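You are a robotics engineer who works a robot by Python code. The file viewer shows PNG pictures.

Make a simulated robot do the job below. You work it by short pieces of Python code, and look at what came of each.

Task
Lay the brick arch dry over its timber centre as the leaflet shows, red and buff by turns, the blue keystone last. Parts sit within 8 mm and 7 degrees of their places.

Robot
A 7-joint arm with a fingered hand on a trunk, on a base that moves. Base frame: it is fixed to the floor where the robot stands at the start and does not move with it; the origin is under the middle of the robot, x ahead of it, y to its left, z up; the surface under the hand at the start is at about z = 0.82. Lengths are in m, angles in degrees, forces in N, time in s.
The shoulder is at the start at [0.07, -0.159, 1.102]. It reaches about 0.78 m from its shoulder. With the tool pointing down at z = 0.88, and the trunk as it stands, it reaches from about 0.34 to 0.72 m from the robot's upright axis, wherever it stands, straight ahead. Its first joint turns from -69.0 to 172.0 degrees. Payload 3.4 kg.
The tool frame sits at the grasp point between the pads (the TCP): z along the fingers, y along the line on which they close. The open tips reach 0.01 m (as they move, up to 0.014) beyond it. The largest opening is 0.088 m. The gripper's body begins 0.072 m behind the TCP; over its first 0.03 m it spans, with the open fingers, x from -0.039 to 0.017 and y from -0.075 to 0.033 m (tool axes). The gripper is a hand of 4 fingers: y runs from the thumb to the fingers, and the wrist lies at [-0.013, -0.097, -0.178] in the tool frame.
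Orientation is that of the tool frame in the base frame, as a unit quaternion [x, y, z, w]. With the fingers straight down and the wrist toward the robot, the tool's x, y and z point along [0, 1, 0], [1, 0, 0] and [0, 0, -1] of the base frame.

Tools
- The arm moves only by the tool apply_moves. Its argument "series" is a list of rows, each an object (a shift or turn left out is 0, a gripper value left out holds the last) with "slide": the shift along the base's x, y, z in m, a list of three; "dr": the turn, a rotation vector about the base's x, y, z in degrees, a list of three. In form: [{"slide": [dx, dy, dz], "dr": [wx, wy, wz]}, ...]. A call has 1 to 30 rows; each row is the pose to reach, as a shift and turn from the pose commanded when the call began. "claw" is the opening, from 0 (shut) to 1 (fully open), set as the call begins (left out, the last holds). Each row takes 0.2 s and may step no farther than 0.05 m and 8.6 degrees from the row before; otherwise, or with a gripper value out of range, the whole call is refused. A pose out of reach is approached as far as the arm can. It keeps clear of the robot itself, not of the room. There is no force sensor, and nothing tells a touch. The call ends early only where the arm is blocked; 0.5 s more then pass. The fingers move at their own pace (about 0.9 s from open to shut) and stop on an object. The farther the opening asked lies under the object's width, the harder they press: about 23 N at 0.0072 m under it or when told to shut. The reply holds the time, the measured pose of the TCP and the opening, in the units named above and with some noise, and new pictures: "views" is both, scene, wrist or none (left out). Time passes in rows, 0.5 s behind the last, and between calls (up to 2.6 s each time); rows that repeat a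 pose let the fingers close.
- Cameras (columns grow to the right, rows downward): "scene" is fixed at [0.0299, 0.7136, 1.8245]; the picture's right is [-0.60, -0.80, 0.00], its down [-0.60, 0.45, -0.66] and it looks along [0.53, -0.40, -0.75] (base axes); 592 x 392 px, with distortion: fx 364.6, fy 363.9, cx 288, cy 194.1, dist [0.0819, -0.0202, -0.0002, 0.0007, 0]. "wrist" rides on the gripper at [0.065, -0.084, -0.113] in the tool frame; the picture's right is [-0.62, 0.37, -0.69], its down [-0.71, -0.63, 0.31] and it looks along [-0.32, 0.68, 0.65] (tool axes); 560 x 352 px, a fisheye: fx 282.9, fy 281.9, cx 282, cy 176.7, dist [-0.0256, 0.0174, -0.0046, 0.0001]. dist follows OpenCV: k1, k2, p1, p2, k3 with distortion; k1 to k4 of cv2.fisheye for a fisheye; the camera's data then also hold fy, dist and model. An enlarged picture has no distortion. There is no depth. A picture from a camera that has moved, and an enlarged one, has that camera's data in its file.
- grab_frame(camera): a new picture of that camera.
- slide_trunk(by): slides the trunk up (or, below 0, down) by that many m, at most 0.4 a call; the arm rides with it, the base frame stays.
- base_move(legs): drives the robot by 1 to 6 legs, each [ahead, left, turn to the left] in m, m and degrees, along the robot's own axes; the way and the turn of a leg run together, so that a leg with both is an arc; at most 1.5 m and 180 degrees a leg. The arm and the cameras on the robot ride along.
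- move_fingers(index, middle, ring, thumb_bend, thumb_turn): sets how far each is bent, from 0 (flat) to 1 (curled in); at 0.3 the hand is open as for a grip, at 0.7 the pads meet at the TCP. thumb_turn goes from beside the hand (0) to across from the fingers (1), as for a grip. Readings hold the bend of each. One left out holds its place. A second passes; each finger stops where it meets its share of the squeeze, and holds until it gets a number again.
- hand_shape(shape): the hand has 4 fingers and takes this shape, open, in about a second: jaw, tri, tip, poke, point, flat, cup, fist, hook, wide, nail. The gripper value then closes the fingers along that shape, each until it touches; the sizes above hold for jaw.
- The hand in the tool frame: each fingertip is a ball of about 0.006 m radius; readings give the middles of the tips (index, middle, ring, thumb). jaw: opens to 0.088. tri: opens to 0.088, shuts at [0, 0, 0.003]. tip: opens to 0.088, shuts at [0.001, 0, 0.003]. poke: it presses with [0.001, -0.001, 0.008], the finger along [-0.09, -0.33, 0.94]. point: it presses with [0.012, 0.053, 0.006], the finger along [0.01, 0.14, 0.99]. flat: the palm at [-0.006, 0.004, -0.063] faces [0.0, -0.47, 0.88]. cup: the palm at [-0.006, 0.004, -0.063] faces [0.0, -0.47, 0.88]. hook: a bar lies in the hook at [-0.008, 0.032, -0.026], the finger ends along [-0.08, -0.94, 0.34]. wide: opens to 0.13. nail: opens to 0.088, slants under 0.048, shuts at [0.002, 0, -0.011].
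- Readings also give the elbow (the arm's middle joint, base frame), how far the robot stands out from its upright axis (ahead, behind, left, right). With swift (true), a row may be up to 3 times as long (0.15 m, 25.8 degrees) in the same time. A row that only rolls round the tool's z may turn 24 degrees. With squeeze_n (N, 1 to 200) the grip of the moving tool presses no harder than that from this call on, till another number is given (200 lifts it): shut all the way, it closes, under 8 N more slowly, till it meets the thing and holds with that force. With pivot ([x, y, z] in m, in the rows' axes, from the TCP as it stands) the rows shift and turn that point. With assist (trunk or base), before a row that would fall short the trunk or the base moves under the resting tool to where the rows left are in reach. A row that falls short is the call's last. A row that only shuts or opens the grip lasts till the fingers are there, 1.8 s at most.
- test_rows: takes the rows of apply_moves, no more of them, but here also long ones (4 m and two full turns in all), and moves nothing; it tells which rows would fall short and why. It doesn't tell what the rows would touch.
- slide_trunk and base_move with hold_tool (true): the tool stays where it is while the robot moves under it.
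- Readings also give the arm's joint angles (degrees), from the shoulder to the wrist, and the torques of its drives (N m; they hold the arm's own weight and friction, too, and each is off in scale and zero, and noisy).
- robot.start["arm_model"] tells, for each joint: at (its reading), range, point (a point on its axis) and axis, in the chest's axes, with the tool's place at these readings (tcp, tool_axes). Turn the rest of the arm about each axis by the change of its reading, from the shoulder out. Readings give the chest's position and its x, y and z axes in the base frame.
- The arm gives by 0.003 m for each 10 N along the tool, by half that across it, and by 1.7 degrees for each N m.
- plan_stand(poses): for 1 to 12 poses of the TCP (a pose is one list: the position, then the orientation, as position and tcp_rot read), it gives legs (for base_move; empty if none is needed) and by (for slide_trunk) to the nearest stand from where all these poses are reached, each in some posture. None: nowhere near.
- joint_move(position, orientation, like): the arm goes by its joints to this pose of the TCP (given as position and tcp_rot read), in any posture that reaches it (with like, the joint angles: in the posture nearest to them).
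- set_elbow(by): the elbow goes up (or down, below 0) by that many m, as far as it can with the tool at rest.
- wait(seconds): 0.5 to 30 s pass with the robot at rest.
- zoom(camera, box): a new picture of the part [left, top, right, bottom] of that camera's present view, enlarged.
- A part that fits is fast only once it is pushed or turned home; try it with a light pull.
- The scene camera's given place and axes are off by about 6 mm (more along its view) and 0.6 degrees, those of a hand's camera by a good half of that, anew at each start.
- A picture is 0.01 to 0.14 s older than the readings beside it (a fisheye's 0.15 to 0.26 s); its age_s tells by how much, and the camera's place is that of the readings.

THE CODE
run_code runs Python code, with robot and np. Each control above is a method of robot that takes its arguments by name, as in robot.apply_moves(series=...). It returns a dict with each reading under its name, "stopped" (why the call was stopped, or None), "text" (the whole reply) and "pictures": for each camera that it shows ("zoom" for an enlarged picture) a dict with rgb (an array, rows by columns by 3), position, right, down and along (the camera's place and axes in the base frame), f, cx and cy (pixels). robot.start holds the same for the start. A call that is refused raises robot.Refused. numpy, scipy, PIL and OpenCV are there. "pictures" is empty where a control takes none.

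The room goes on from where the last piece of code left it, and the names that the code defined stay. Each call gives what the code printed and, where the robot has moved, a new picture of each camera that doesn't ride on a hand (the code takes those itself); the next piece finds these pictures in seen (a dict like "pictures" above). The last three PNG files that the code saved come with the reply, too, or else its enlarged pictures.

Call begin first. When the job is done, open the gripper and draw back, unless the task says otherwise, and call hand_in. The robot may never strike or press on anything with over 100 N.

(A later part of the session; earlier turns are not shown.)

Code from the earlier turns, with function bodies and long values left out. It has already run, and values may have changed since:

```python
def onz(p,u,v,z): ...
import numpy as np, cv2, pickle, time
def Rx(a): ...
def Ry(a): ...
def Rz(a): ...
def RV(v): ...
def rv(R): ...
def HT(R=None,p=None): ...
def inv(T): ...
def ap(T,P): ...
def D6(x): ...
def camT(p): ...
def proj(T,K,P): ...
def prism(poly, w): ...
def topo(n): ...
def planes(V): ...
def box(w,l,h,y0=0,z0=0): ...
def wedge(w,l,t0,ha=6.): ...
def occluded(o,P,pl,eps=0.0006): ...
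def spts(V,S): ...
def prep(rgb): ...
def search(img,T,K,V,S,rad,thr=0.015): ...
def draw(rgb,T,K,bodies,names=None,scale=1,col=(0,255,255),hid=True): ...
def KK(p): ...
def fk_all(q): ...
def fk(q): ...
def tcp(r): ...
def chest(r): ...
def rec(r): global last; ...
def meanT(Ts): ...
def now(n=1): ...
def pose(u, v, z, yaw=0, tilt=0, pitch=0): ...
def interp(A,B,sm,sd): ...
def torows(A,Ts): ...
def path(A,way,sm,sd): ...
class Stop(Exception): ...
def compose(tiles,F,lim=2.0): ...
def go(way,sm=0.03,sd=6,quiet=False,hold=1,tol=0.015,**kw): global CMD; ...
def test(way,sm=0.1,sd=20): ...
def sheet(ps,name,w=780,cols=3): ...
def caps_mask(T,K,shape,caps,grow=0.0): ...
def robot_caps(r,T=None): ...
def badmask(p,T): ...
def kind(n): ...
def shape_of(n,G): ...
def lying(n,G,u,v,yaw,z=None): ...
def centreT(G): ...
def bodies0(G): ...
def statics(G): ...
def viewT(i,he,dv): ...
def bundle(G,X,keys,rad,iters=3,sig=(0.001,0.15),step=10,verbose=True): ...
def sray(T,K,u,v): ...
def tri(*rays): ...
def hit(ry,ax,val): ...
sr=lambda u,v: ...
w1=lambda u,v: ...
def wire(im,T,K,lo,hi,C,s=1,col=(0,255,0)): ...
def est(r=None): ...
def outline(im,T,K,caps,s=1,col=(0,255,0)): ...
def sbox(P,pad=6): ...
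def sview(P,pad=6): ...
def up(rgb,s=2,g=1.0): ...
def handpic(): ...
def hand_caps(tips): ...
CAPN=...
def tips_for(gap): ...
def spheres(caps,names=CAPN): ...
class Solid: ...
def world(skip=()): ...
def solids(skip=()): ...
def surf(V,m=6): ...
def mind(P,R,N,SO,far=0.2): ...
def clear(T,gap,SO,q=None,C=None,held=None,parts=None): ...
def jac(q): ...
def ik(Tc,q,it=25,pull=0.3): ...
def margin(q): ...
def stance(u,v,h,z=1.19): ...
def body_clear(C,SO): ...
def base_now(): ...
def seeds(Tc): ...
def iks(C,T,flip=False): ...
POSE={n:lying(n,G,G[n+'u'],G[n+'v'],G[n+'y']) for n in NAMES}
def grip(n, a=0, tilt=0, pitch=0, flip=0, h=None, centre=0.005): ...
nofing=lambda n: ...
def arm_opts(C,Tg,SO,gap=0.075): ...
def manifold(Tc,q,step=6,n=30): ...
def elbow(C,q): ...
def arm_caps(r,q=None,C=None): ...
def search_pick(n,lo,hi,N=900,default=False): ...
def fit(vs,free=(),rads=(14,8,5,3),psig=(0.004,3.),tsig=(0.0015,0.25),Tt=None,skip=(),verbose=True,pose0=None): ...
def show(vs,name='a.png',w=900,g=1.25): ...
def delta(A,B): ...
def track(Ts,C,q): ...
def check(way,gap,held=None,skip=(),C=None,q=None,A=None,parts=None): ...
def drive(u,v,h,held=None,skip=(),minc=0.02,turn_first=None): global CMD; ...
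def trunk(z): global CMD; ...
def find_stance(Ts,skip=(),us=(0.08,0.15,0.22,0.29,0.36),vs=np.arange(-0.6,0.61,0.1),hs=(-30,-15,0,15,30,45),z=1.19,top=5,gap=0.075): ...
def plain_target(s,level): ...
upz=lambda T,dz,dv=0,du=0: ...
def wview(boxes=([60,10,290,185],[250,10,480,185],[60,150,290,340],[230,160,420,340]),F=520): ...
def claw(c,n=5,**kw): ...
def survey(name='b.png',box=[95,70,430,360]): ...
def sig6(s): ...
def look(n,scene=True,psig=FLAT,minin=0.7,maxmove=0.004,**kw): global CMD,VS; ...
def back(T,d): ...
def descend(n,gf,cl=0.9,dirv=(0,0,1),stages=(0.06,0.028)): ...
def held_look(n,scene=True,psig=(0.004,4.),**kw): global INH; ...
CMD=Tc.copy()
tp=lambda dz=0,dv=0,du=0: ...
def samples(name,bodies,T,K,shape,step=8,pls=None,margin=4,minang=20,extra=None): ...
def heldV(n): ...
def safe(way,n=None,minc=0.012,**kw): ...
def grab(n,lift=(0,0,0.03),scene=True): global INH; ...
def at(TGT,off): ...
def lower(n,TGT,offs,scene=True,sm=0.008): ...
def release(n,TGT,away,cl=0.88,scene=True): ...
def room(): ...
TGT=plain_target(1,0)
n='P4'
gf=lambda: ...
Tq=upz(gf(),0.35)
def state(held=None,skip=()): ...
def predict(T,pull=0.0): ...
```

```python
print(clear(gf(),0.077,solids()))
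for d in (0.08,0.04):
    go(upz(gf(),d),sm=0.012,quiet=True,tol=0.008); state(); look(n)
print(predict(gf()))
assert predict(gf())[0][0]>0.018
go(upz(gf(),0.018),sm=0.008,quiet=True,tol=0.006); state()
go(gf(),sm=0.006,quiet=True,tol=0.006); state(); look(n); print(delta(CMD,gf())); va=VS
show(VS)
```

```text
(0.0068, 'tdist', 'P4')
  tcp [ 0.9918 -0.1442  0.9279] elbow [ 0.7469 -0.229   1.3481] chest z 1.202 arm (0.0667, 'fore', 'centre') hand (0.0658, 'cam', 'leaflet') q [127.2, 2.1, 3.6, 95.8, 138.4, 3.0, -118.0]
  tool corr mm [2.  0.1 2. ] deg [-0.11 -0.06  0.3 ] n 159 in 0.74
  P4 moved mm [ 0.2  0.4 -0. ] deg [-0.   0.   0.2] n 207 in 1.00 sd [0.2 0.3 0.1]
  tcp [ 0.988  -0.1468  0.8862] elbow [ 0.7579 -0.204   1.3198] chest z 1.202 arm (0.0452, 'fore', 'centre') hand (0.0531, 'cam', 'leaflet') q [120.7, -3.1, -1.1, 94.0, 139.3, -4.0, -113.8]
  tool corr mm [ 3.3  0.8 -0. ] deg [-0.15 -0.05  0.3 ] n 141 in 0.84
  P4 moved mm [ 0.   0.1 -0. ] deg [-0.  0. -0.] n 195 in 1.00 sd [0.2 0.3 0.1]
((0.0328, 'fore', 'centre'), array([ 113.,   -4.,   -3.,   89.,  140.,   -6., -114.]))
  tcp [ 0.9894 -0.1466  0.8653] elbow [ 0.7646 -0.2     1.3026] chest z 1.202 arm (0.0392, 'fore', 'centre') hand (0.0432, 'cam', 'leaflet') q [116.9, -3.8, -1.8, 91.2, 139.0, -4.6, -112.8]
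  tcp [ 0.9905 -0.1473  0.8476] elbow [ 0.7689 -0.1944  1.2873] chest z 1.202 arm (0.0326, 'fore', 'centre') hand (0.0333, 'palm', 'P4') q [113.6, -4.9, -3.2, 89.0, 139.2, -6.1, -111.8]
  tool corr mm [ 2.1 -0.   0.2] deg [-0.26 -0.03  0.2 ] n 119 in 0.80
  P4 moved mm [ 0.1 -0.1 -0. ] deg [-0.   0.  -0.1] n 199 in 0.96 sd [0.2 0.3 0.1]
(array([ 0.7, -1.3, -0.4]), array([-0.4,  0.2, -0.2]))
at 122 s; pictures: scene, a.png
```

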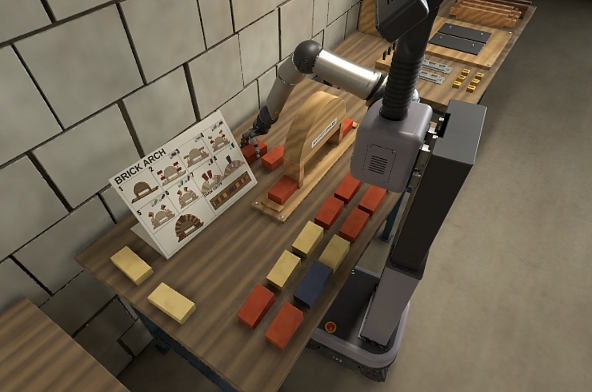

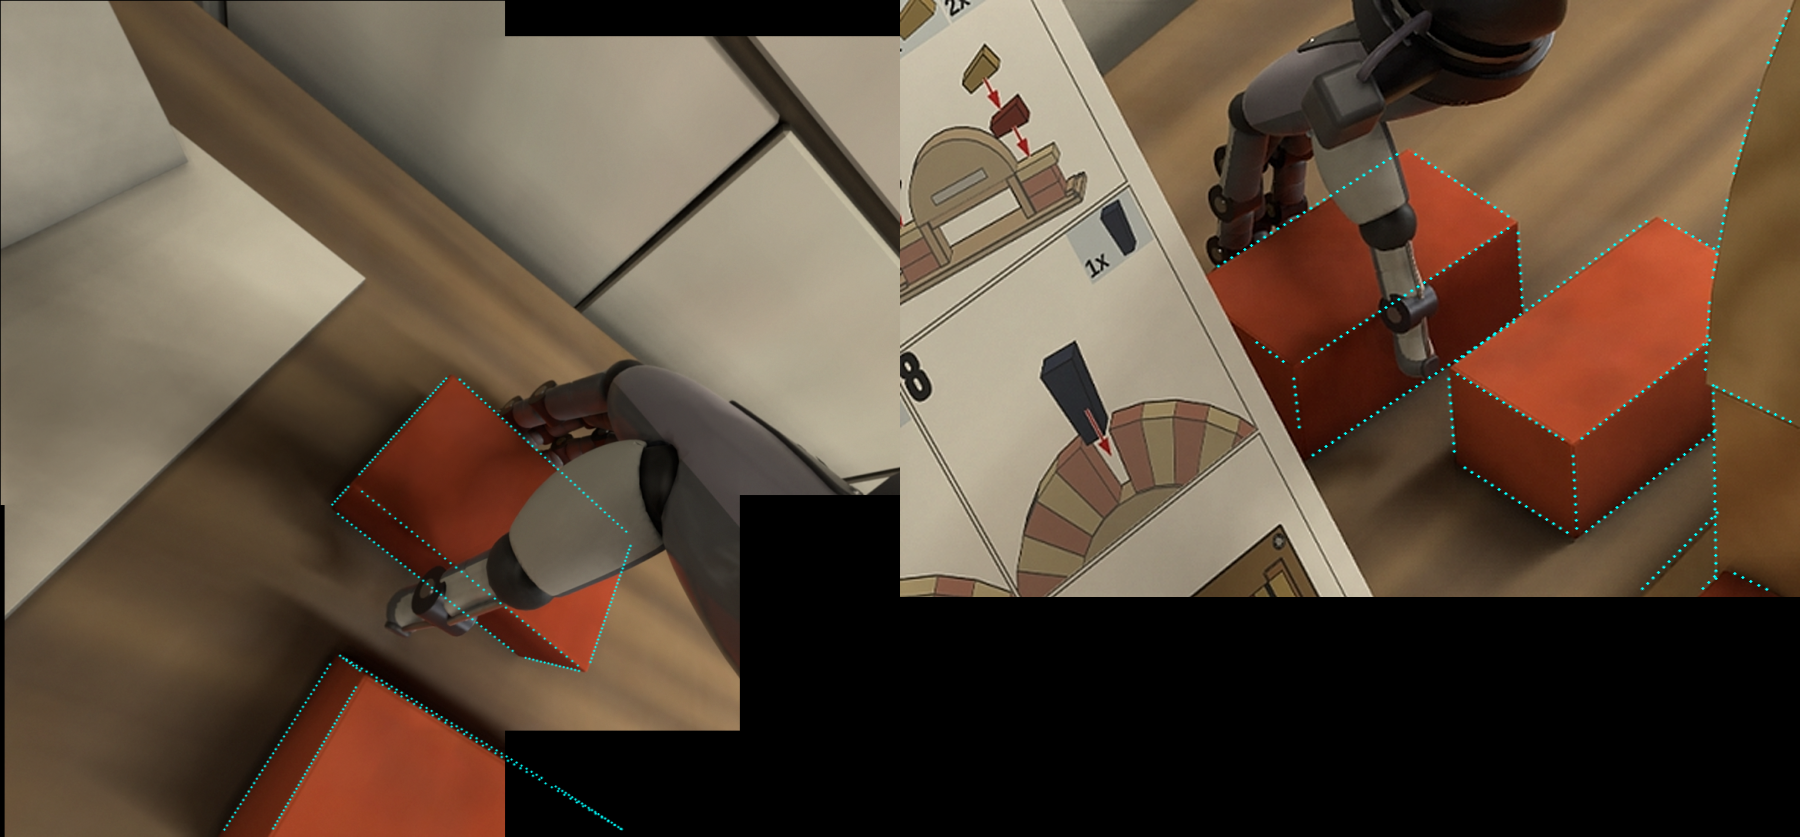

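```python
go(upz(CMD,-0.002),quiet=True); CMD=est()@inv(est())@CMD
grab(n,(0,0,0.015)); print(last['fingertips']); state(skip=[n]); show(VS)
```

```text
tool corr mm [ 2.9  0.2 -1.1] deg [-0.24 -0.22  0.14] n 127 in 0.75
  P4 moved mm [4.4 0.6 0.1] deg [ 0.9  1.3 -0.5] n 218 in 0.92 sd [0.2 0.3 0.4]
  in-hand change (tool axes) (array([ 0.9,  1.1, -1.2]), array([1.5, 1. , 0.8])) gap 0.0482
[[0.0049, 0.0323, 0.0036], [-0.0091, 0.0344, 0.0031], [-0.0228, 0.0331, -0.0001], [-0.0008, -0.0304, 0.0034]]
  tcp [ 0.9887 -0.1482  0.8589] elbow [ 0.7667 -0.1971  1.2979] chest z 1.201 arm (0.0366, 'fore', 'centre') hand (0.0428, 'cam', 'leaflet') q [116.0, -4.4, -2.7, 91.1, 138.1, -5.8, -111.3]
at 127 s; pictures: scene, a.png
```

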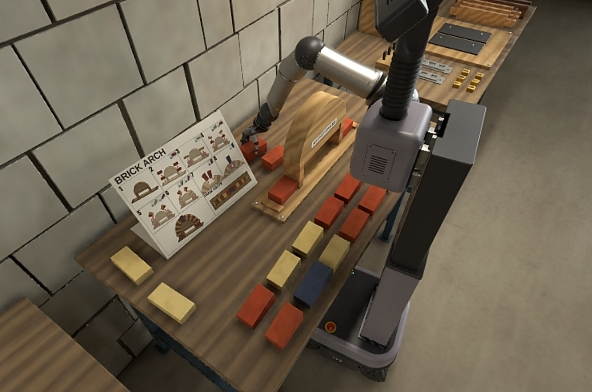

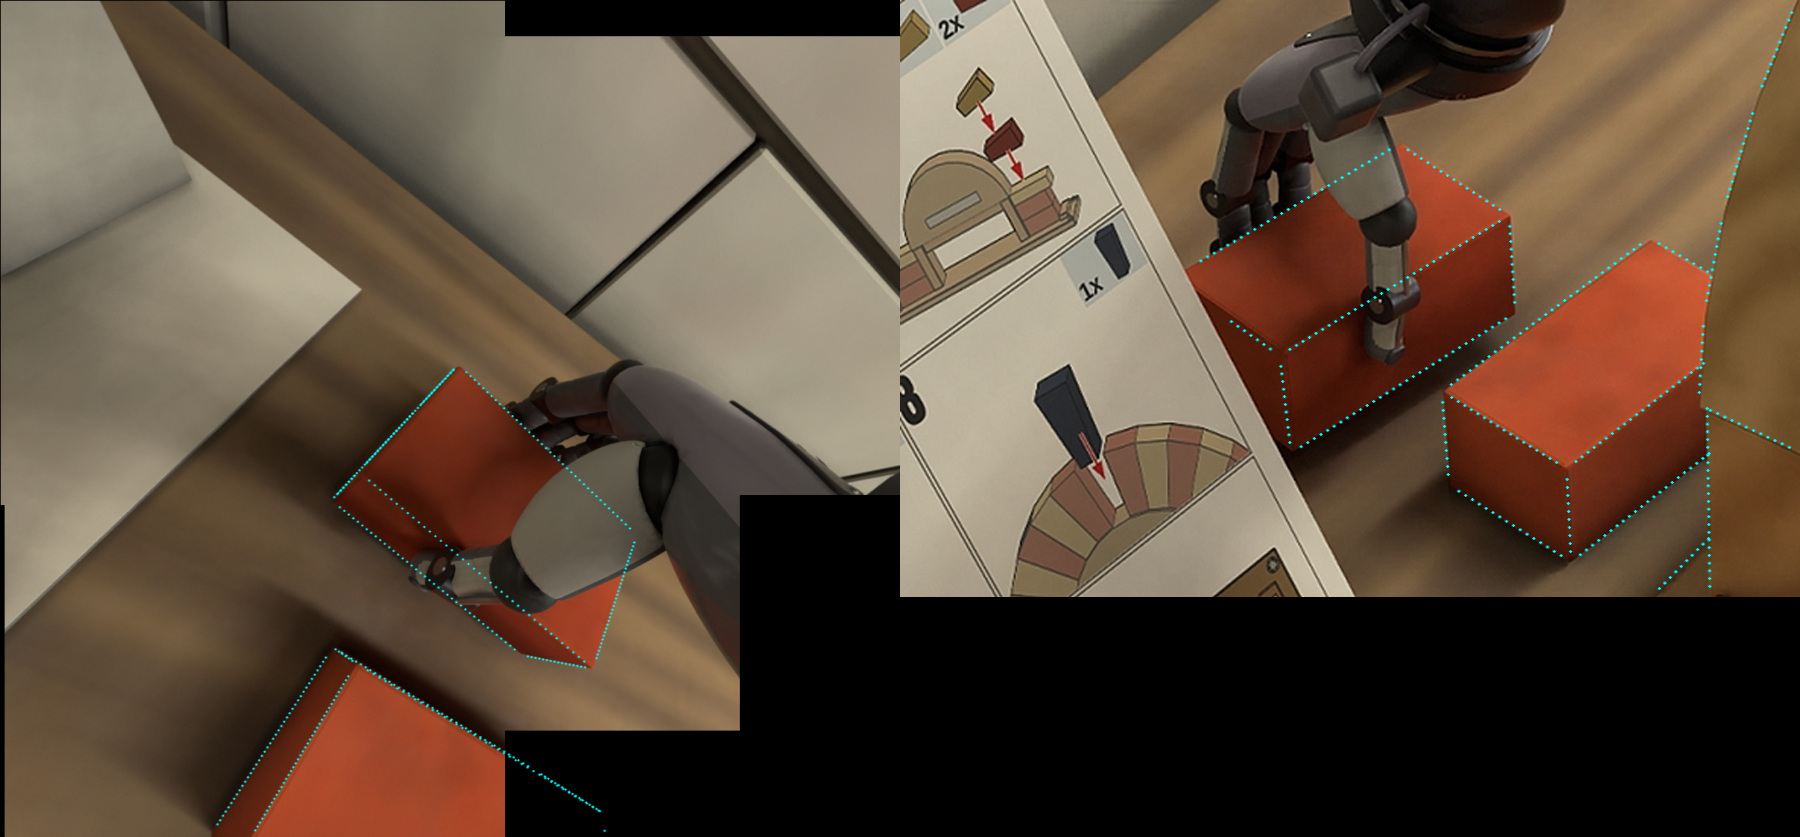

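```python
go(upz(CMD,0.06),sm=0.012,quiet=True); state(skip=[n])
go(upz(CMD,0.13),sm=0.02,quiet=True); state(skip=[n])
held_look(n)
rec(robot.set_elbow(by=-0.08)); state(skip=[n]); CMD=est()
safe([upz(CMD,0.13,-0.05,-0.03)],n)
drive(0.15,-0.11,0,heldV(n),[n],turn_first=False)
state(skip=[n])
drive(0.15,-0.42,0,heldV(n),[n])
state(skip=[n])
TGT=plain_target(-1,1)
safe([at(TGT,[0,-0.04,0.22]),at(TGT,[0,-0.015,0.06])],n,minc=0.008)
held_look(n); print(delta(POSE[n],TGT)); show(VS)
```

```text
tcp [ 0.9895 -0.1476  0.9198] elbow [ 0.7493 -0.2242  1.3442] chest z 1.201 arm (0.0621, 'fore', 'centre') hand (0.0647, 'cam', 'leaflet') q [126.4, 1.1, 2.5, 96.1, 132.7, 1.7, -111.0]
  tcp [ 0.9909 -0.1488  1.0508] elbow [ 0.699  -0.2849  1.4068] chest z 1.202 arm (0.1385, 'fore', 'centre') hand (0.0932, 'palm', 'leaflet') q [144.0, 12.9, 12.2, 98.6, 137.1, 22.4, -123.4]
  tool corr mm [ 1.2 -0.6  0.9] deg [ 0.14 -0.32  0.02] n 209 in 0.92
  P4 moved mm [ 1.2 -0.3  0.1] deg [ 1.7  0.3 -1.2] n 231 in 0.84 sd [0.5 0.6 0.6]
  in-hand change (tool axes) (array([ 0.1, -0. ,  0.8]), array([0.6, 1.6, 1.1])) gap 0.0476
  tcp [ 0.991  -0.1486  1.0507] elbow [ 0.7237 -0.389   1.325 ] chest z 1.202 arm (0.124, 'fore', 'centre') hand (0.0929, 'palm', 'leaflet') q [127.7, 39.7, 45.6, 98.6, 92.4, 49.5, -102.4]
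 path [((0.0562, 'held', 'leaflet'), 33)]
at [ 0.9612 -0.1957  1.181 ] err mm [0.2 2.9 0.3] deg [ 0.1 -0.1  0.1] q [143.6, 49.1, 50.3, 99.3, 104.4, 66.7, -116.1] gap 0.0476
base [ 0.1503 -0.1145  0.1   ] sweep (0.0366, 'held', 'centre')
  tcp [ 0.6798 -0.2799  1.1798] elbow [ 0.3581 -0.4695  1.3501] chest z 1.2 arm (0.2, '', '') hand (0.1226, 'palm', 'centre') q [143.6, 49.1, 50.3, 99.3, 104.4, 66.7, -116.0]
base [ 0.1532 -0.4157 -0.1   ] sweep (0.0417, 'held', 'centre')
  tcp [ 0.6786 -0.5801  1.1813] elbow [ 0.3567 -0.7698  1.3529] chest z 1.203 arm (0.2, '', '') hand (0.2, '', '') q [143.5, 49.0, 50.3, 99.3, 104.4, 66.7, -115.9]
 path [((0.0867, 'held', 'centre'), 35), ((0.0149, 'held', 'centre'), 39)]
at [ 0.7603 -0.4687  0.9659] err mm [ 2.2  0.3 -0.3] deg [ 0.1 -0.   0.2] q [109.9, 26.2, 49.3, 81.8, 93.2, 36.8, -121.9] gap 0.046
  tool corr mm [ 1.5 -3.2  3.7] deg [-0.2   0.42  0.16] n 423 in 0.89
  P4 moved mm [ 1.2 -2.4  2.3] deg [ 0.1  1.6 -1.3] n 166 in 0.86 sd [0.2 0.2 0.5]
  in-hand change (tool axes) (array([ 0.5, -0.1,  1.6]), array([0.9, 0.5, 1.5])) gap 0.046
(array([  2.5, -18. ,  61.4]), array([ 0.2,  1.6, -1.1]))
at 141 s; pictures: scene, a.png
```

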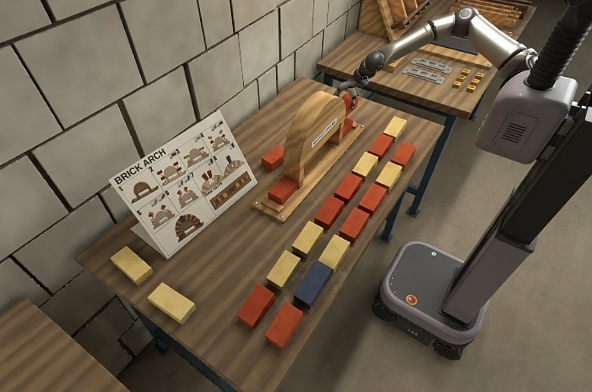

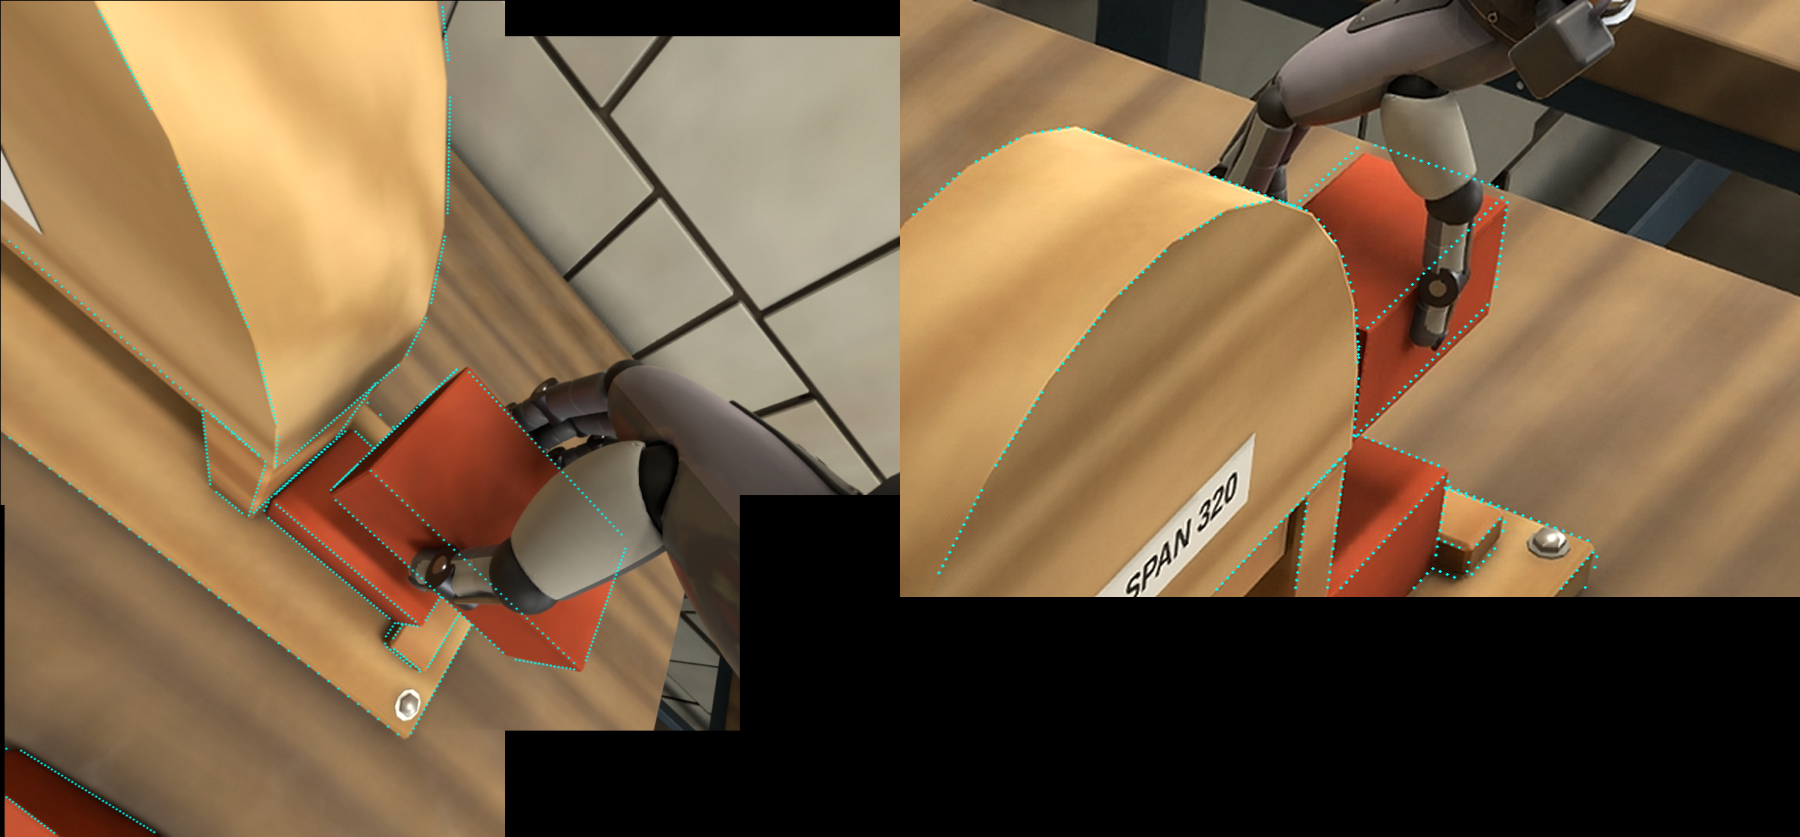

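```python
src=open('lib7.py').read()
src=src.replace("rs.append(r);Js.append(J);tag+=[n]*len(r)","sg=np.hypot(0.7,K[0]*(0.0004 if n in free else 0.0008)/Q[:,2]); rs.append(r/sg);Js.append(J/sg[:,None]);tag+=[n]*len(r)")
src=src.replace("c=max(0.9,rad/(3+it)); w=1/(1+(r/c)**2)/9","c=max(0.9,rad/(3+it)/1.3); w=1/(1+(r/c)**2)/4")
src=src.replace("(abs(r[kn])<1.5)","(abs(r[kn])<1.1)").replace("(abs(r[m])<1.5)","(abs(r[m])<1.1)")
src=src.replace("    POSE.update(Pc); CMD=Tc.copy(); return Tc","    POSE.update(Pc); CMD=Tc.copy(); KEEP.append(([{k:v for k,v in p.items() if k not in('img','bad')} for p in VS],dict(POSE),n,Tc.copy())); del KEEP[:-60]; return Tc")
KEEP=[]
open('lib7.py','w').write(src); exec(src)
held_look(n); print(delta(POSE[n],TGT))
lower(n,TGT,[[0,-0.007,0.025],[0,-0.003,0.010],[0,0,0.005]]); show(VS)
```

```text
tool corr mm [ 1.5 -3.4  3.3] deg [-0.2   0.43  0.13] n 452 in 0.98
  P4 moved mm [ 1.5 -3.4  3.3] deg [-0.2  0.4  0.2] n 168 in 0.83 sd [0.2 0.2 0.5]
  in-hand change (tool axes) (array([-0. ,  0. ,  0.1]), array([-0.,  0., -0.])) gap 0.046
(array([  2.6, -18.3,  61. ]), array([ 0.2,  1.6, -1.1]))
at [ 0.7551 -0.4581  0.9304] err mm [-2.8  3.6 -2.3] deg [ 0.3 -0.3 -0.3] q [107.0, 23.7, 46.5, 82.2, 85.9, 31.9, -114.5] gap 0.046
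  in-hand change (tool axes) (array([ 0.2, -0.1, -0.2]), array([-0. ,  0.1,  0.1])) gap 0.046
 at [0, -0.007, 0.025] brick off (array([-2.5,  0.6, -1.5]), array([ 0.7,  0.1, -0.3])) tq [15.13, -0.65, 5.38, -3.27, -0.27]
  in-hand change (tool axes) (array([ 0. ,  0. , -0.1]), array([ 0.2, -0.1, -0.6])) gap 0.046
 at [0, -0.003, 0.01] brick off (array([ 0.3, -0.4, -2. ]), array([-0.2, -0.2,  0.5])) tq [14.43, -0.41, 5.66, -3.31, -0.15]
  in-hand change (tool axes) (array([-0.3, -0.4, -0.5]), array([-0. ,  2.6, -1.3])) gap 0.046
 at [0, 0, 0.005] brick off (array([1.3, 0.2, 1.2]), array([ 2.6, -0.3,  0.9])) tq [15.26, 0.55, 5.15, -3.04, -0.28]
at 145 s; pictures: scene, a.png
```

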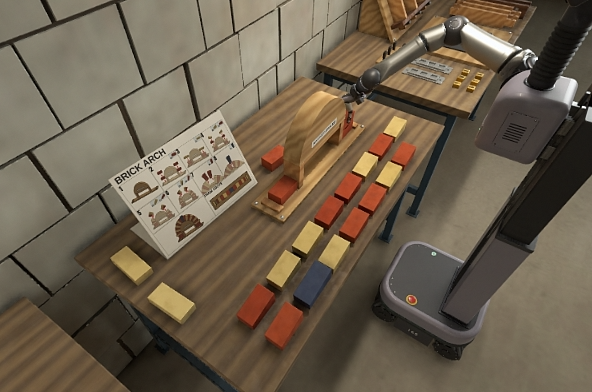

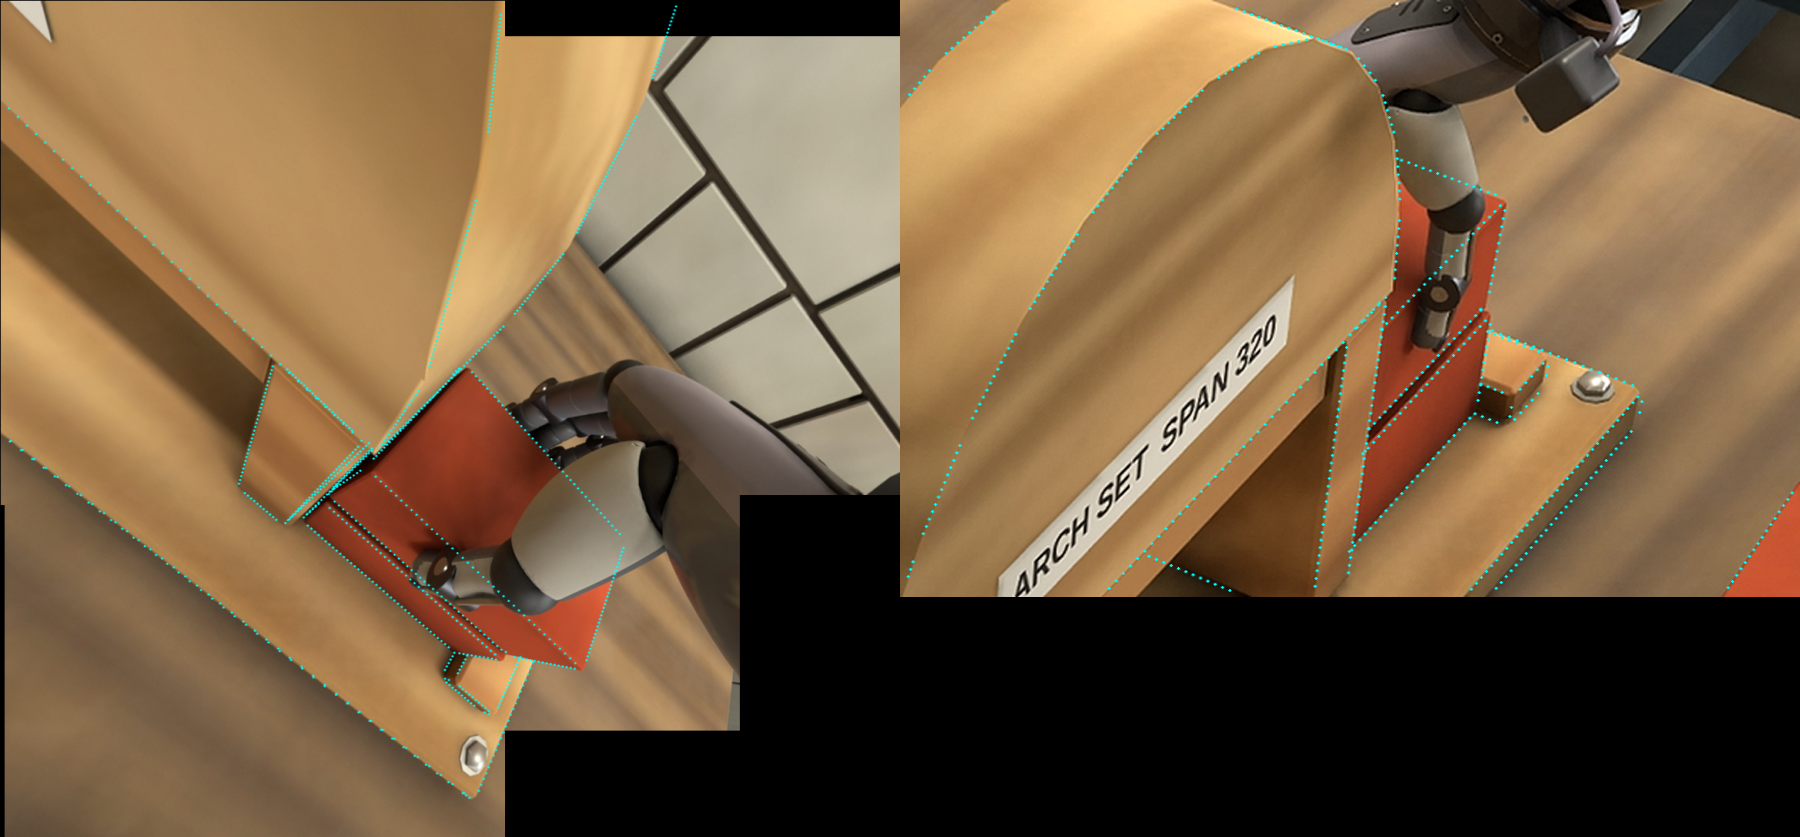

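```python
src=open('lib7.py').read()
src=src.replace("verbose=True,pose0=None):","verbose=True,pose0=None,held=None):")
src=src.replace("            H=(J*w[:,None]).T@J+np.diag(pw); dx=-np.linalg.solve(H,(J*w[:,None]).T@r+pw*pr)",
"""            Jp=np.eye(nP)
            if held is not None:
                j=idx[held]; pr[j:j+6]=dev(Pc[held],Tc@inv(Tt0)@P0[held]); Jp[j:j+6,:6]=-np.eye(6)
            H=(J*w[:,None]).T@J+Jp.T@(Jp*pw[:,None]); dx=-np.linalg.solve(H,(J*w[:,None]).T@r+Jp.T@(pw*pr))""")
src=src.replace("Tc=look(n,scene,psig,maxmove=0.012,minin=0.6,**kw)","Tc=look(n,scene,psig,maxmove=0.012,minin=0.55,held=n,**kw)")
open('lib7.py','w').write(src); exec(src)
s9=open('lib9.py').read().replace("held_look(n,scene,verbose=False)","held_look(n,scene,psig=(0.0005,0.3),rads=(9,6,4,3),verbose=False)"); open('lib9.py','w').write(s9); exec(s9)
INH=inv(KEEP[-2][3])@KEEP[-2][1][n]
held_look(n,psig=(0.0005,0.3),rads=(9,6,4,3)); print(delta(POSE[n],TGT))
lower(n,TGT,[[0,0,0.0]],sm=0.003); show(VS)
```

```text
tool corr mm [ 1.8 -1.4 -0.2] deg [-0.33 -0.06  0.1 ] n 294 in 0.99
  P4 moved mm [ 1.7 -1.2 -0.1] deg [-0.2 -0.1  0.1] n 143 in 0.86 sd [0.3 0.3 0.6]
  in-hand change (tool axes) (array([ 0.2, -0.1, -0.1]), array([-0. ,  0.1, -0. ])) gap 0.046
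(array([1.2, 1.7, 5.7]), array([-0.4, -0.5, -0. ]))
  in-hand change (tool axes) (array([ 0.1,  0.2, -0.2]), array([ 0.1, -0.2, -0.1])) gap 0.046
 at [0, 0, 0.0] brick off (array([-1.6,  1.2,  2.9]), array([-0.2,  0.5,  0. ])) tq [13.58, 0.22, 4.47, -3.09, -0.1]
at 146 s; pictures: scene, a.png
```

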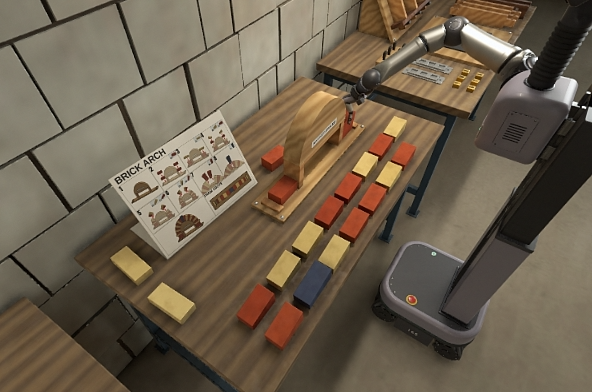

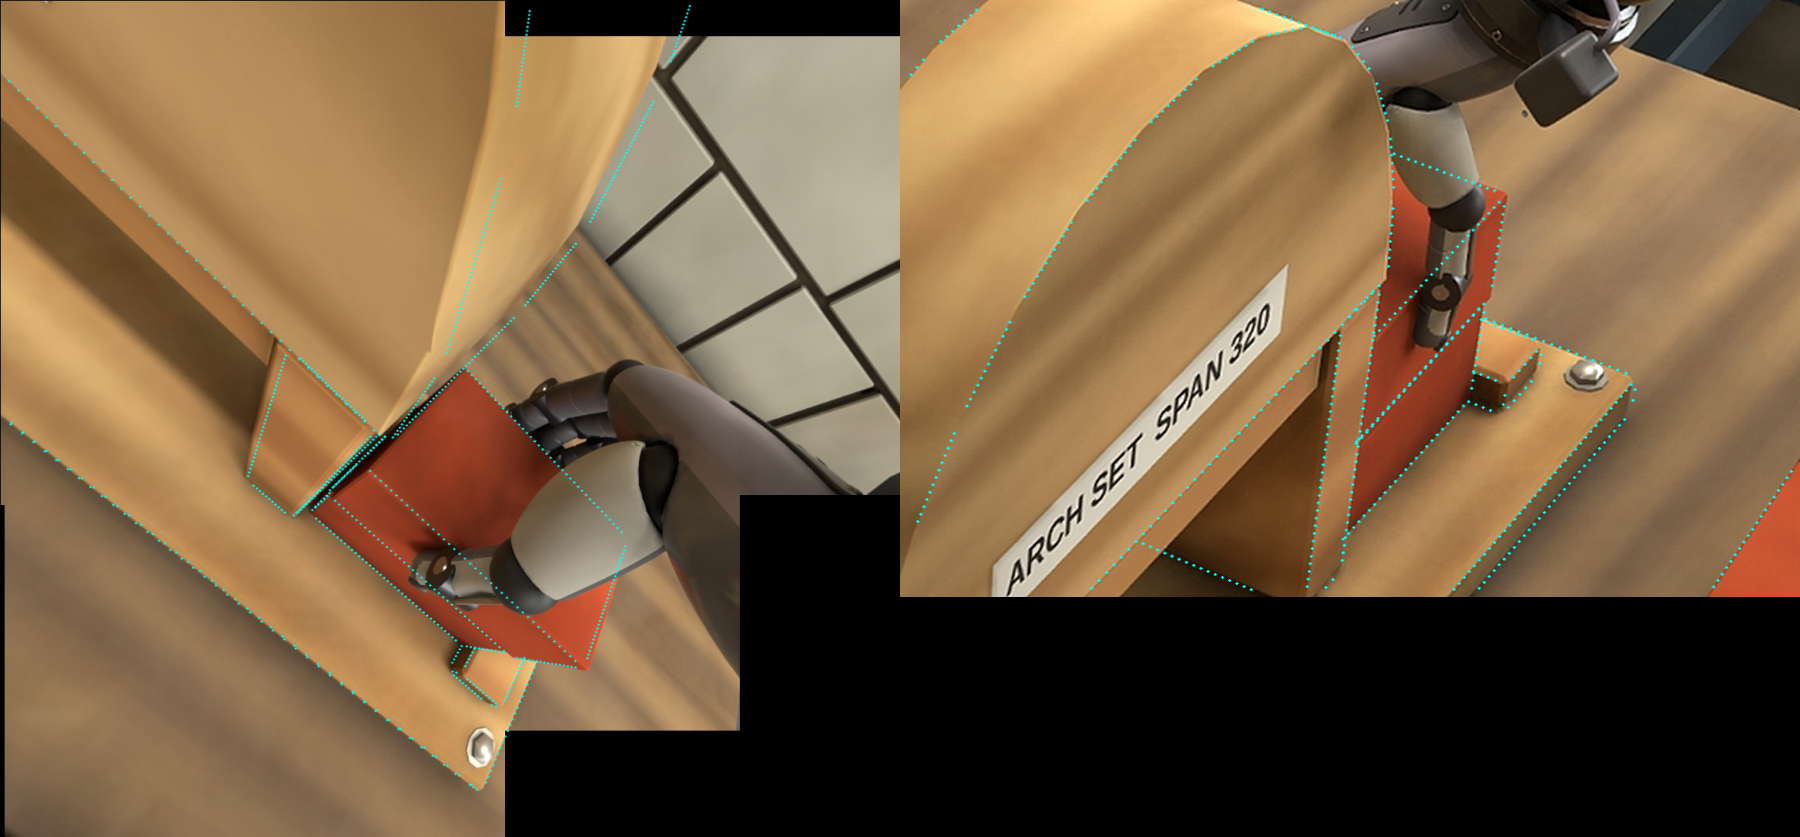

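```python
release(n,TGT,[0,-0.008,0.06])
safe([upz(CMD,0.04,-0.02),pose(0.66,-0.52,1.02,0,15)])
VS=[wview(),sview(world()[n],22)]; Tc,Pc,info=fit(VS,['P1','P4'],psig=(0.002,0.002,0.003,0.2,0.2,1.5)); POSE.update(Pc); CMD=Tc
print(delta(POSE['P1'],plain_target(-1,0)),delta(POSE['P4'],TGT)); show(VS)
```

```text
tool corr mm [ 2.  -1.9 -0.4] deg [0.16 0.06 0.03] n 446 in 0.99
  P4 moved mm [-0.  -4.1 -2.1] deg [ 0.2 -0.5  1.4] n 182 in 0.97 sd [0.2 0.3 0.5]
PLACED P4 (array([-1.6, -2.9,  0.8]), array([ 0. , -0.1,  1.4]))
 path [((0.0413, 'mtip', 'P4'), 45), ((0.0651, 'itip', 'centre'), 25)]
at [ 0.6599 -0.5167  1.0247] err mm [-0.1  3.3  4.7] deg [-0.3 -0.2 -0.1] q [131.4, 49.1, 39.5, 119.1, 67.4, 36.8, -94.3] gap 0.079
  tool corr mm [-0.  -1.7  0.4] deg [ 0.01  0.24 -0.08] n 644 in 0.94
  P1 moved mm [ 0.5  0.1 -0.7] deg [ 0.  -0.  -0.3] n 57 in 0.89 sd [0.6 0.5 1.2]
  P4 moved mm [ 0.3 -0.1 -0.8] deg [-0.  -0.  -0.2] n 147 in 0.91 sd [0.3 0.3 0.5]
(array([ 0.7,  0.1, -0.9]), array([ 0. , -0. , -0.3])) (array([-1.3, -2.9,  0. ]), array([ 0. , -0.1,  1.2]))
at 152 s; pictures: scene, a.png
```

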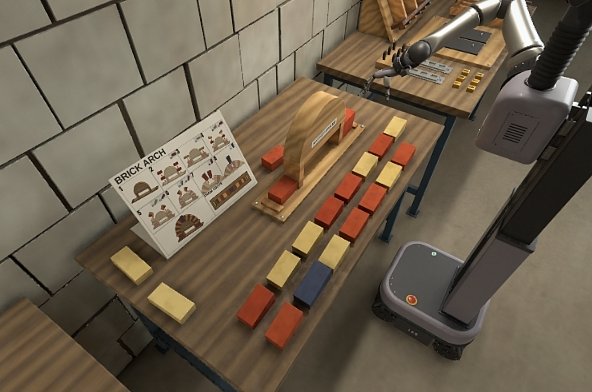

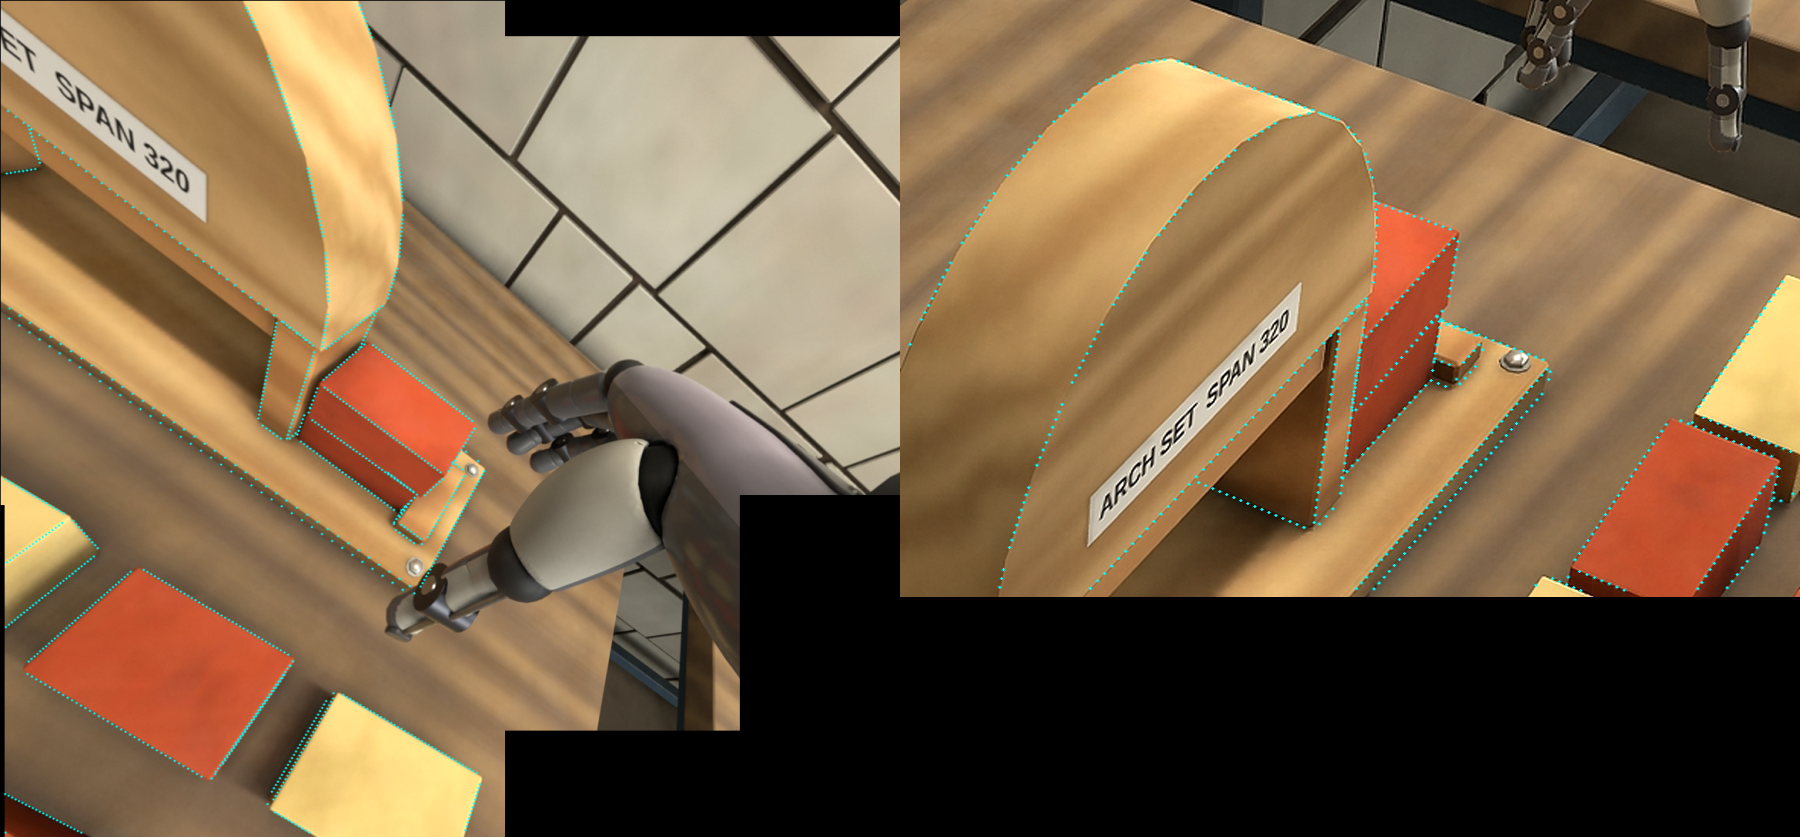

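```python
savePOSE=dict(POSE)
for j in range(len(KEEP)):
    vs,PO,nn,Tk=KEEP[j]; POSE=dict(PO); e=est(vs[0]['r']); out=[delta(Tk,e)[0]]
    for rads,bias in (((24,16,10,6,4,3),[0,0,0]),((12,8,5,3),[0.0015,-0.003,0.001])):
        T0=HT(None,bias)@e; POSE[nn]=T0@inv(Tk)@PO[nn] if j<len(KEEP)-1 else PO[nn]
        Tc,Pc,info=fit([dict(p) for p in vs],[nn],rads=rads,psig=(0.001,0.7),Tt=T0,verbose=False,held=nn if j<len(KEEP)-1 else None)
        out+=[delta(Tc,e)[0],delta(Pc[nn],TGT)[0],info]
    print(j,*out)
POSE=savePOSE
```

```text
0 [ 1.5 -3.4  3.3] [ 1.2 -3.8  3.8] [  2.3 -18.7  61.4] {'tool': (493, 0.9858012170385395), 'P4': (174, 0.8160919540229885)} [ 1.2 -3.9  3.8] [  2.3 -18.7  61.4] {'tool': (491, 0.9877800407331976), 'P4': (175, 0.8057142857142857)}
1 [ 0.9 -2.3  1.1] [ 1.  -2.4  0.9] [-2.3 -6.8 23.2] {'tool': (499, 0.969939879759519), 'P4': (181, 0.7845303867403315)} [ 1.  -2.4  0.9] [-2.3 -6.5 23.3] {'tool': (500, 0.964), 'P4': (184, 0.8532608695652174)}
2 [ 0.8 -2.2  0.2] [ 0.9 -2.3  0. ] [ 0.5 -4.   7.7] {'tool': (468, 0.9807692307692307), 'P4': (172, 0.7732558139534884)} [ 0.9 -2.3  0.1] [ 0.4 -3.6  7.7] {'tool': (468, 0.9893162393162394), 'P4': (171, 0.783625730994152)}
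3 [ 2.1 -2.3 -0.1] [ 2.4 -2.6 -0.5] [ 1.6 -0.1  5.8] {'tool': (502, 0.9860557768924303), 'P4': (168, 0.9226190476190477)} [ 2.4 -2.7 -0.5] [ 1.6 -0.2  5.8] {'tool': (492, 0.9878048780487805), 'P4': (167, 0.9221556886227545)}
4 [ 1.8 -1.4 -0.2] [ 2.4 -2.6 -0.4] [1.6 0.6 5.7] {'tool': (493, 0.9858012170385395), 'P4': (146, 0.815068493150685)} [ 2.4 -2.7 -0.5] [ 1.8 -0.4  5.3] {'tool': (495, 0.9818181818181818), 'P4': (165, 0.8545454545454545)}
5 [ 1.4 -0.3  2.1] [ 1.9 -2.7  0.5] [-1.3 -1.5  2.2] {'tool': (457, 0.9824945295404814), 'P4': (141, 0.9290780141843972)} [ 1.9 -2.8  0.4] [-1.2 -1.5  2.1] {'tool': (458, 0.982532751091703), 'P4': (141, 0.9219858156028369)}
6 [ 2.  -1.9 -0.4] [ 2.1 -2.  -0.5] [-1.6 -3.   0.7] {'tool': (445, 0.9842696629213483), 'P4': (183, 0.9508196721311475)} [ 2.1 -2.  -0.5] [-1.6 -3.   0.7] {'tool': (445, 0.9820224719101124), 'P4': (183, 0.9508196721311475)}
at 152 s; pictures: none, as the robot has not moved
```

```python
src=open('lib7.py').read().replace("rads=(14,8,5,3)","rads=(24,16,10,6,4,3)"); open('lib7.py','w').write(src); exec(src)
s9=open('lib9.py').read().replace("psig=(0.0005,0.3),rads=(9,6,4,3),","psig=(0.0007,0.5),")
s9+=r'''
def settle(n,TGT,nrm=(0,0,1),h=0.005,press=0.0015,tol=0.0011,tries=3,scene=True,lat=(0,0,0)):
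    nrm=np.array(nrm,float); lat=np.array(lat,float)
    for i in range(tries):
        lower(n,TGT,[(nrm*h+lat).round(4)],scene,sm=0.005)
        e=POSE[n][:3,3]-TGT[:3,3]-lat; el=e-nrm*(e@nrm)
        if np.linalg.norm(el)<tol and np.linalg.norm(delta(POSE[n],TGT)[1])<1.0: break
    d=e@nrm+press
    go(HT(None,-nrm*d-0.5*el)@CMD,sm=0.003,quiet=True,tol=0.008); held_look(n,scene,psig=(0.001,1.),verbose=False)
    print(' seated, brick off',delta(POSE[n],TGT),'tq',last['joint torques'][:5])
'''
open('lib9.py','w').write(s9); exec(s9)
gf=lambda: grip('P4',-0.003,5,0,0,None)@HT(None,[0,0,-0.003])
safe([upz(gf(),0.10,-0.01),upz(gf(),0.06)])
descend(n,gf,stages=(0.028,))
grab(n,(0,0,0.005))
TGT=upz(plain_target(-1,1),0.0005,0.0005)
settle(n,TGT); release(n,TGT,[0,-0.008,0.06]); show(VS)
```

```text
path [((0.0559, 'itip', 'centre'), 29), ((0.0351, 'mtip', 'P4'), 54)]
at [ 0.7581 -0.466   0.9615] err mm [ 0.7  2.1 -4.7] deg [ 0.3 -0.2  0.2] q [113.6, 23.4, 43.2, 88.9, 72.7, 34.4, -98.6] gap 0.079
at [ 0.7586 -0.4654  0.9284] err mm [ 1.2  2.7 -5.8] deg [ 0.3 -0.2  0.2] q [109.5, 22.0, 42.1, 86.9, 67.5, 32.4, -94.1] gap 0.0802
  tool corr mm [ 1.2 -3.1  0.6] deg [0.19 0.18 0.21] n 444 in 0.98
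  P4 moved mm [ 0.1 -0.6  0. ] deg [-0.   0.   0.1] n 217 in 0.90 sd [0.2 0.2 0.1]
 stage 0.028 off (array([ 1.7, -0.8, -4.4]), array([0.5, 0.1, 0.2]))
  tool corr mm [ 1.  -2.9 -0.2] deg [0.15 0.27 0.2 ] n 470 in 0.99
  P4 moved mm [ 0. -0.  0.] deg [0.  0.  0.1] n 203 in 0.91 sd [0.2 0.2 0.1]
 at grip, off (array([-1.2,  0.1, -0.1]), array([ 0.2, -0.1,  0.1]))
  tool corr mm [-0.3 -2.5 -0.5] deg [0.25 0.15 0.23] n 502 in 1.00
  P4 moved mm [-0.9 -2.5  1.1] deg [ 0.4  0.4 -1.1] n 201 in 0.87 sd [0.2 0.2 0.4]
  in-hand change (tool axes) (array([ 0.2, -0.6, -1.6]), array([0.1, 0.2, 1.3])) gap 0.0452
  in-hand change (tool axes) (array([ 0.2, -0.3, -0.1]), array([ 0.2, -0.2, -0.1])) gap 0.0452
 at [0.    0.    0.005] brick off (array([-0.3,  0.4,  0.9]), array([-0.5,  0.1,  0.2])) tq [14.67, -0.22, 5.12, -3.16, -0.31]
  in-hand change (tool axes) (array([ 1. , -0.5, -0.3]), array([0.3, 0. , 0.1])) gap 0.0447
 seated, brick off (array([0.2, 0.4, 1.6]), array([-0.4,  0.4,  0.1])) tq [13.37, -0.2, 4.3, -3.24, -0.25]
  tool corr mm [ 0.8 -3.4  0.1] deg [0.03 0.18 0.13] n 427 in 0.98
  P4 moved mm [ 0.9 -0.1 -1.5] deg [-0.2 -0.   0.1] n 181 in 0.95 sd [0.2 0.3 0.5]
PLACED P4 (array([1.1, 0.3, 0.1]), array([-0.6,  0.4,  0.2]))
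at 166 s; pictures: scene, a.png
```

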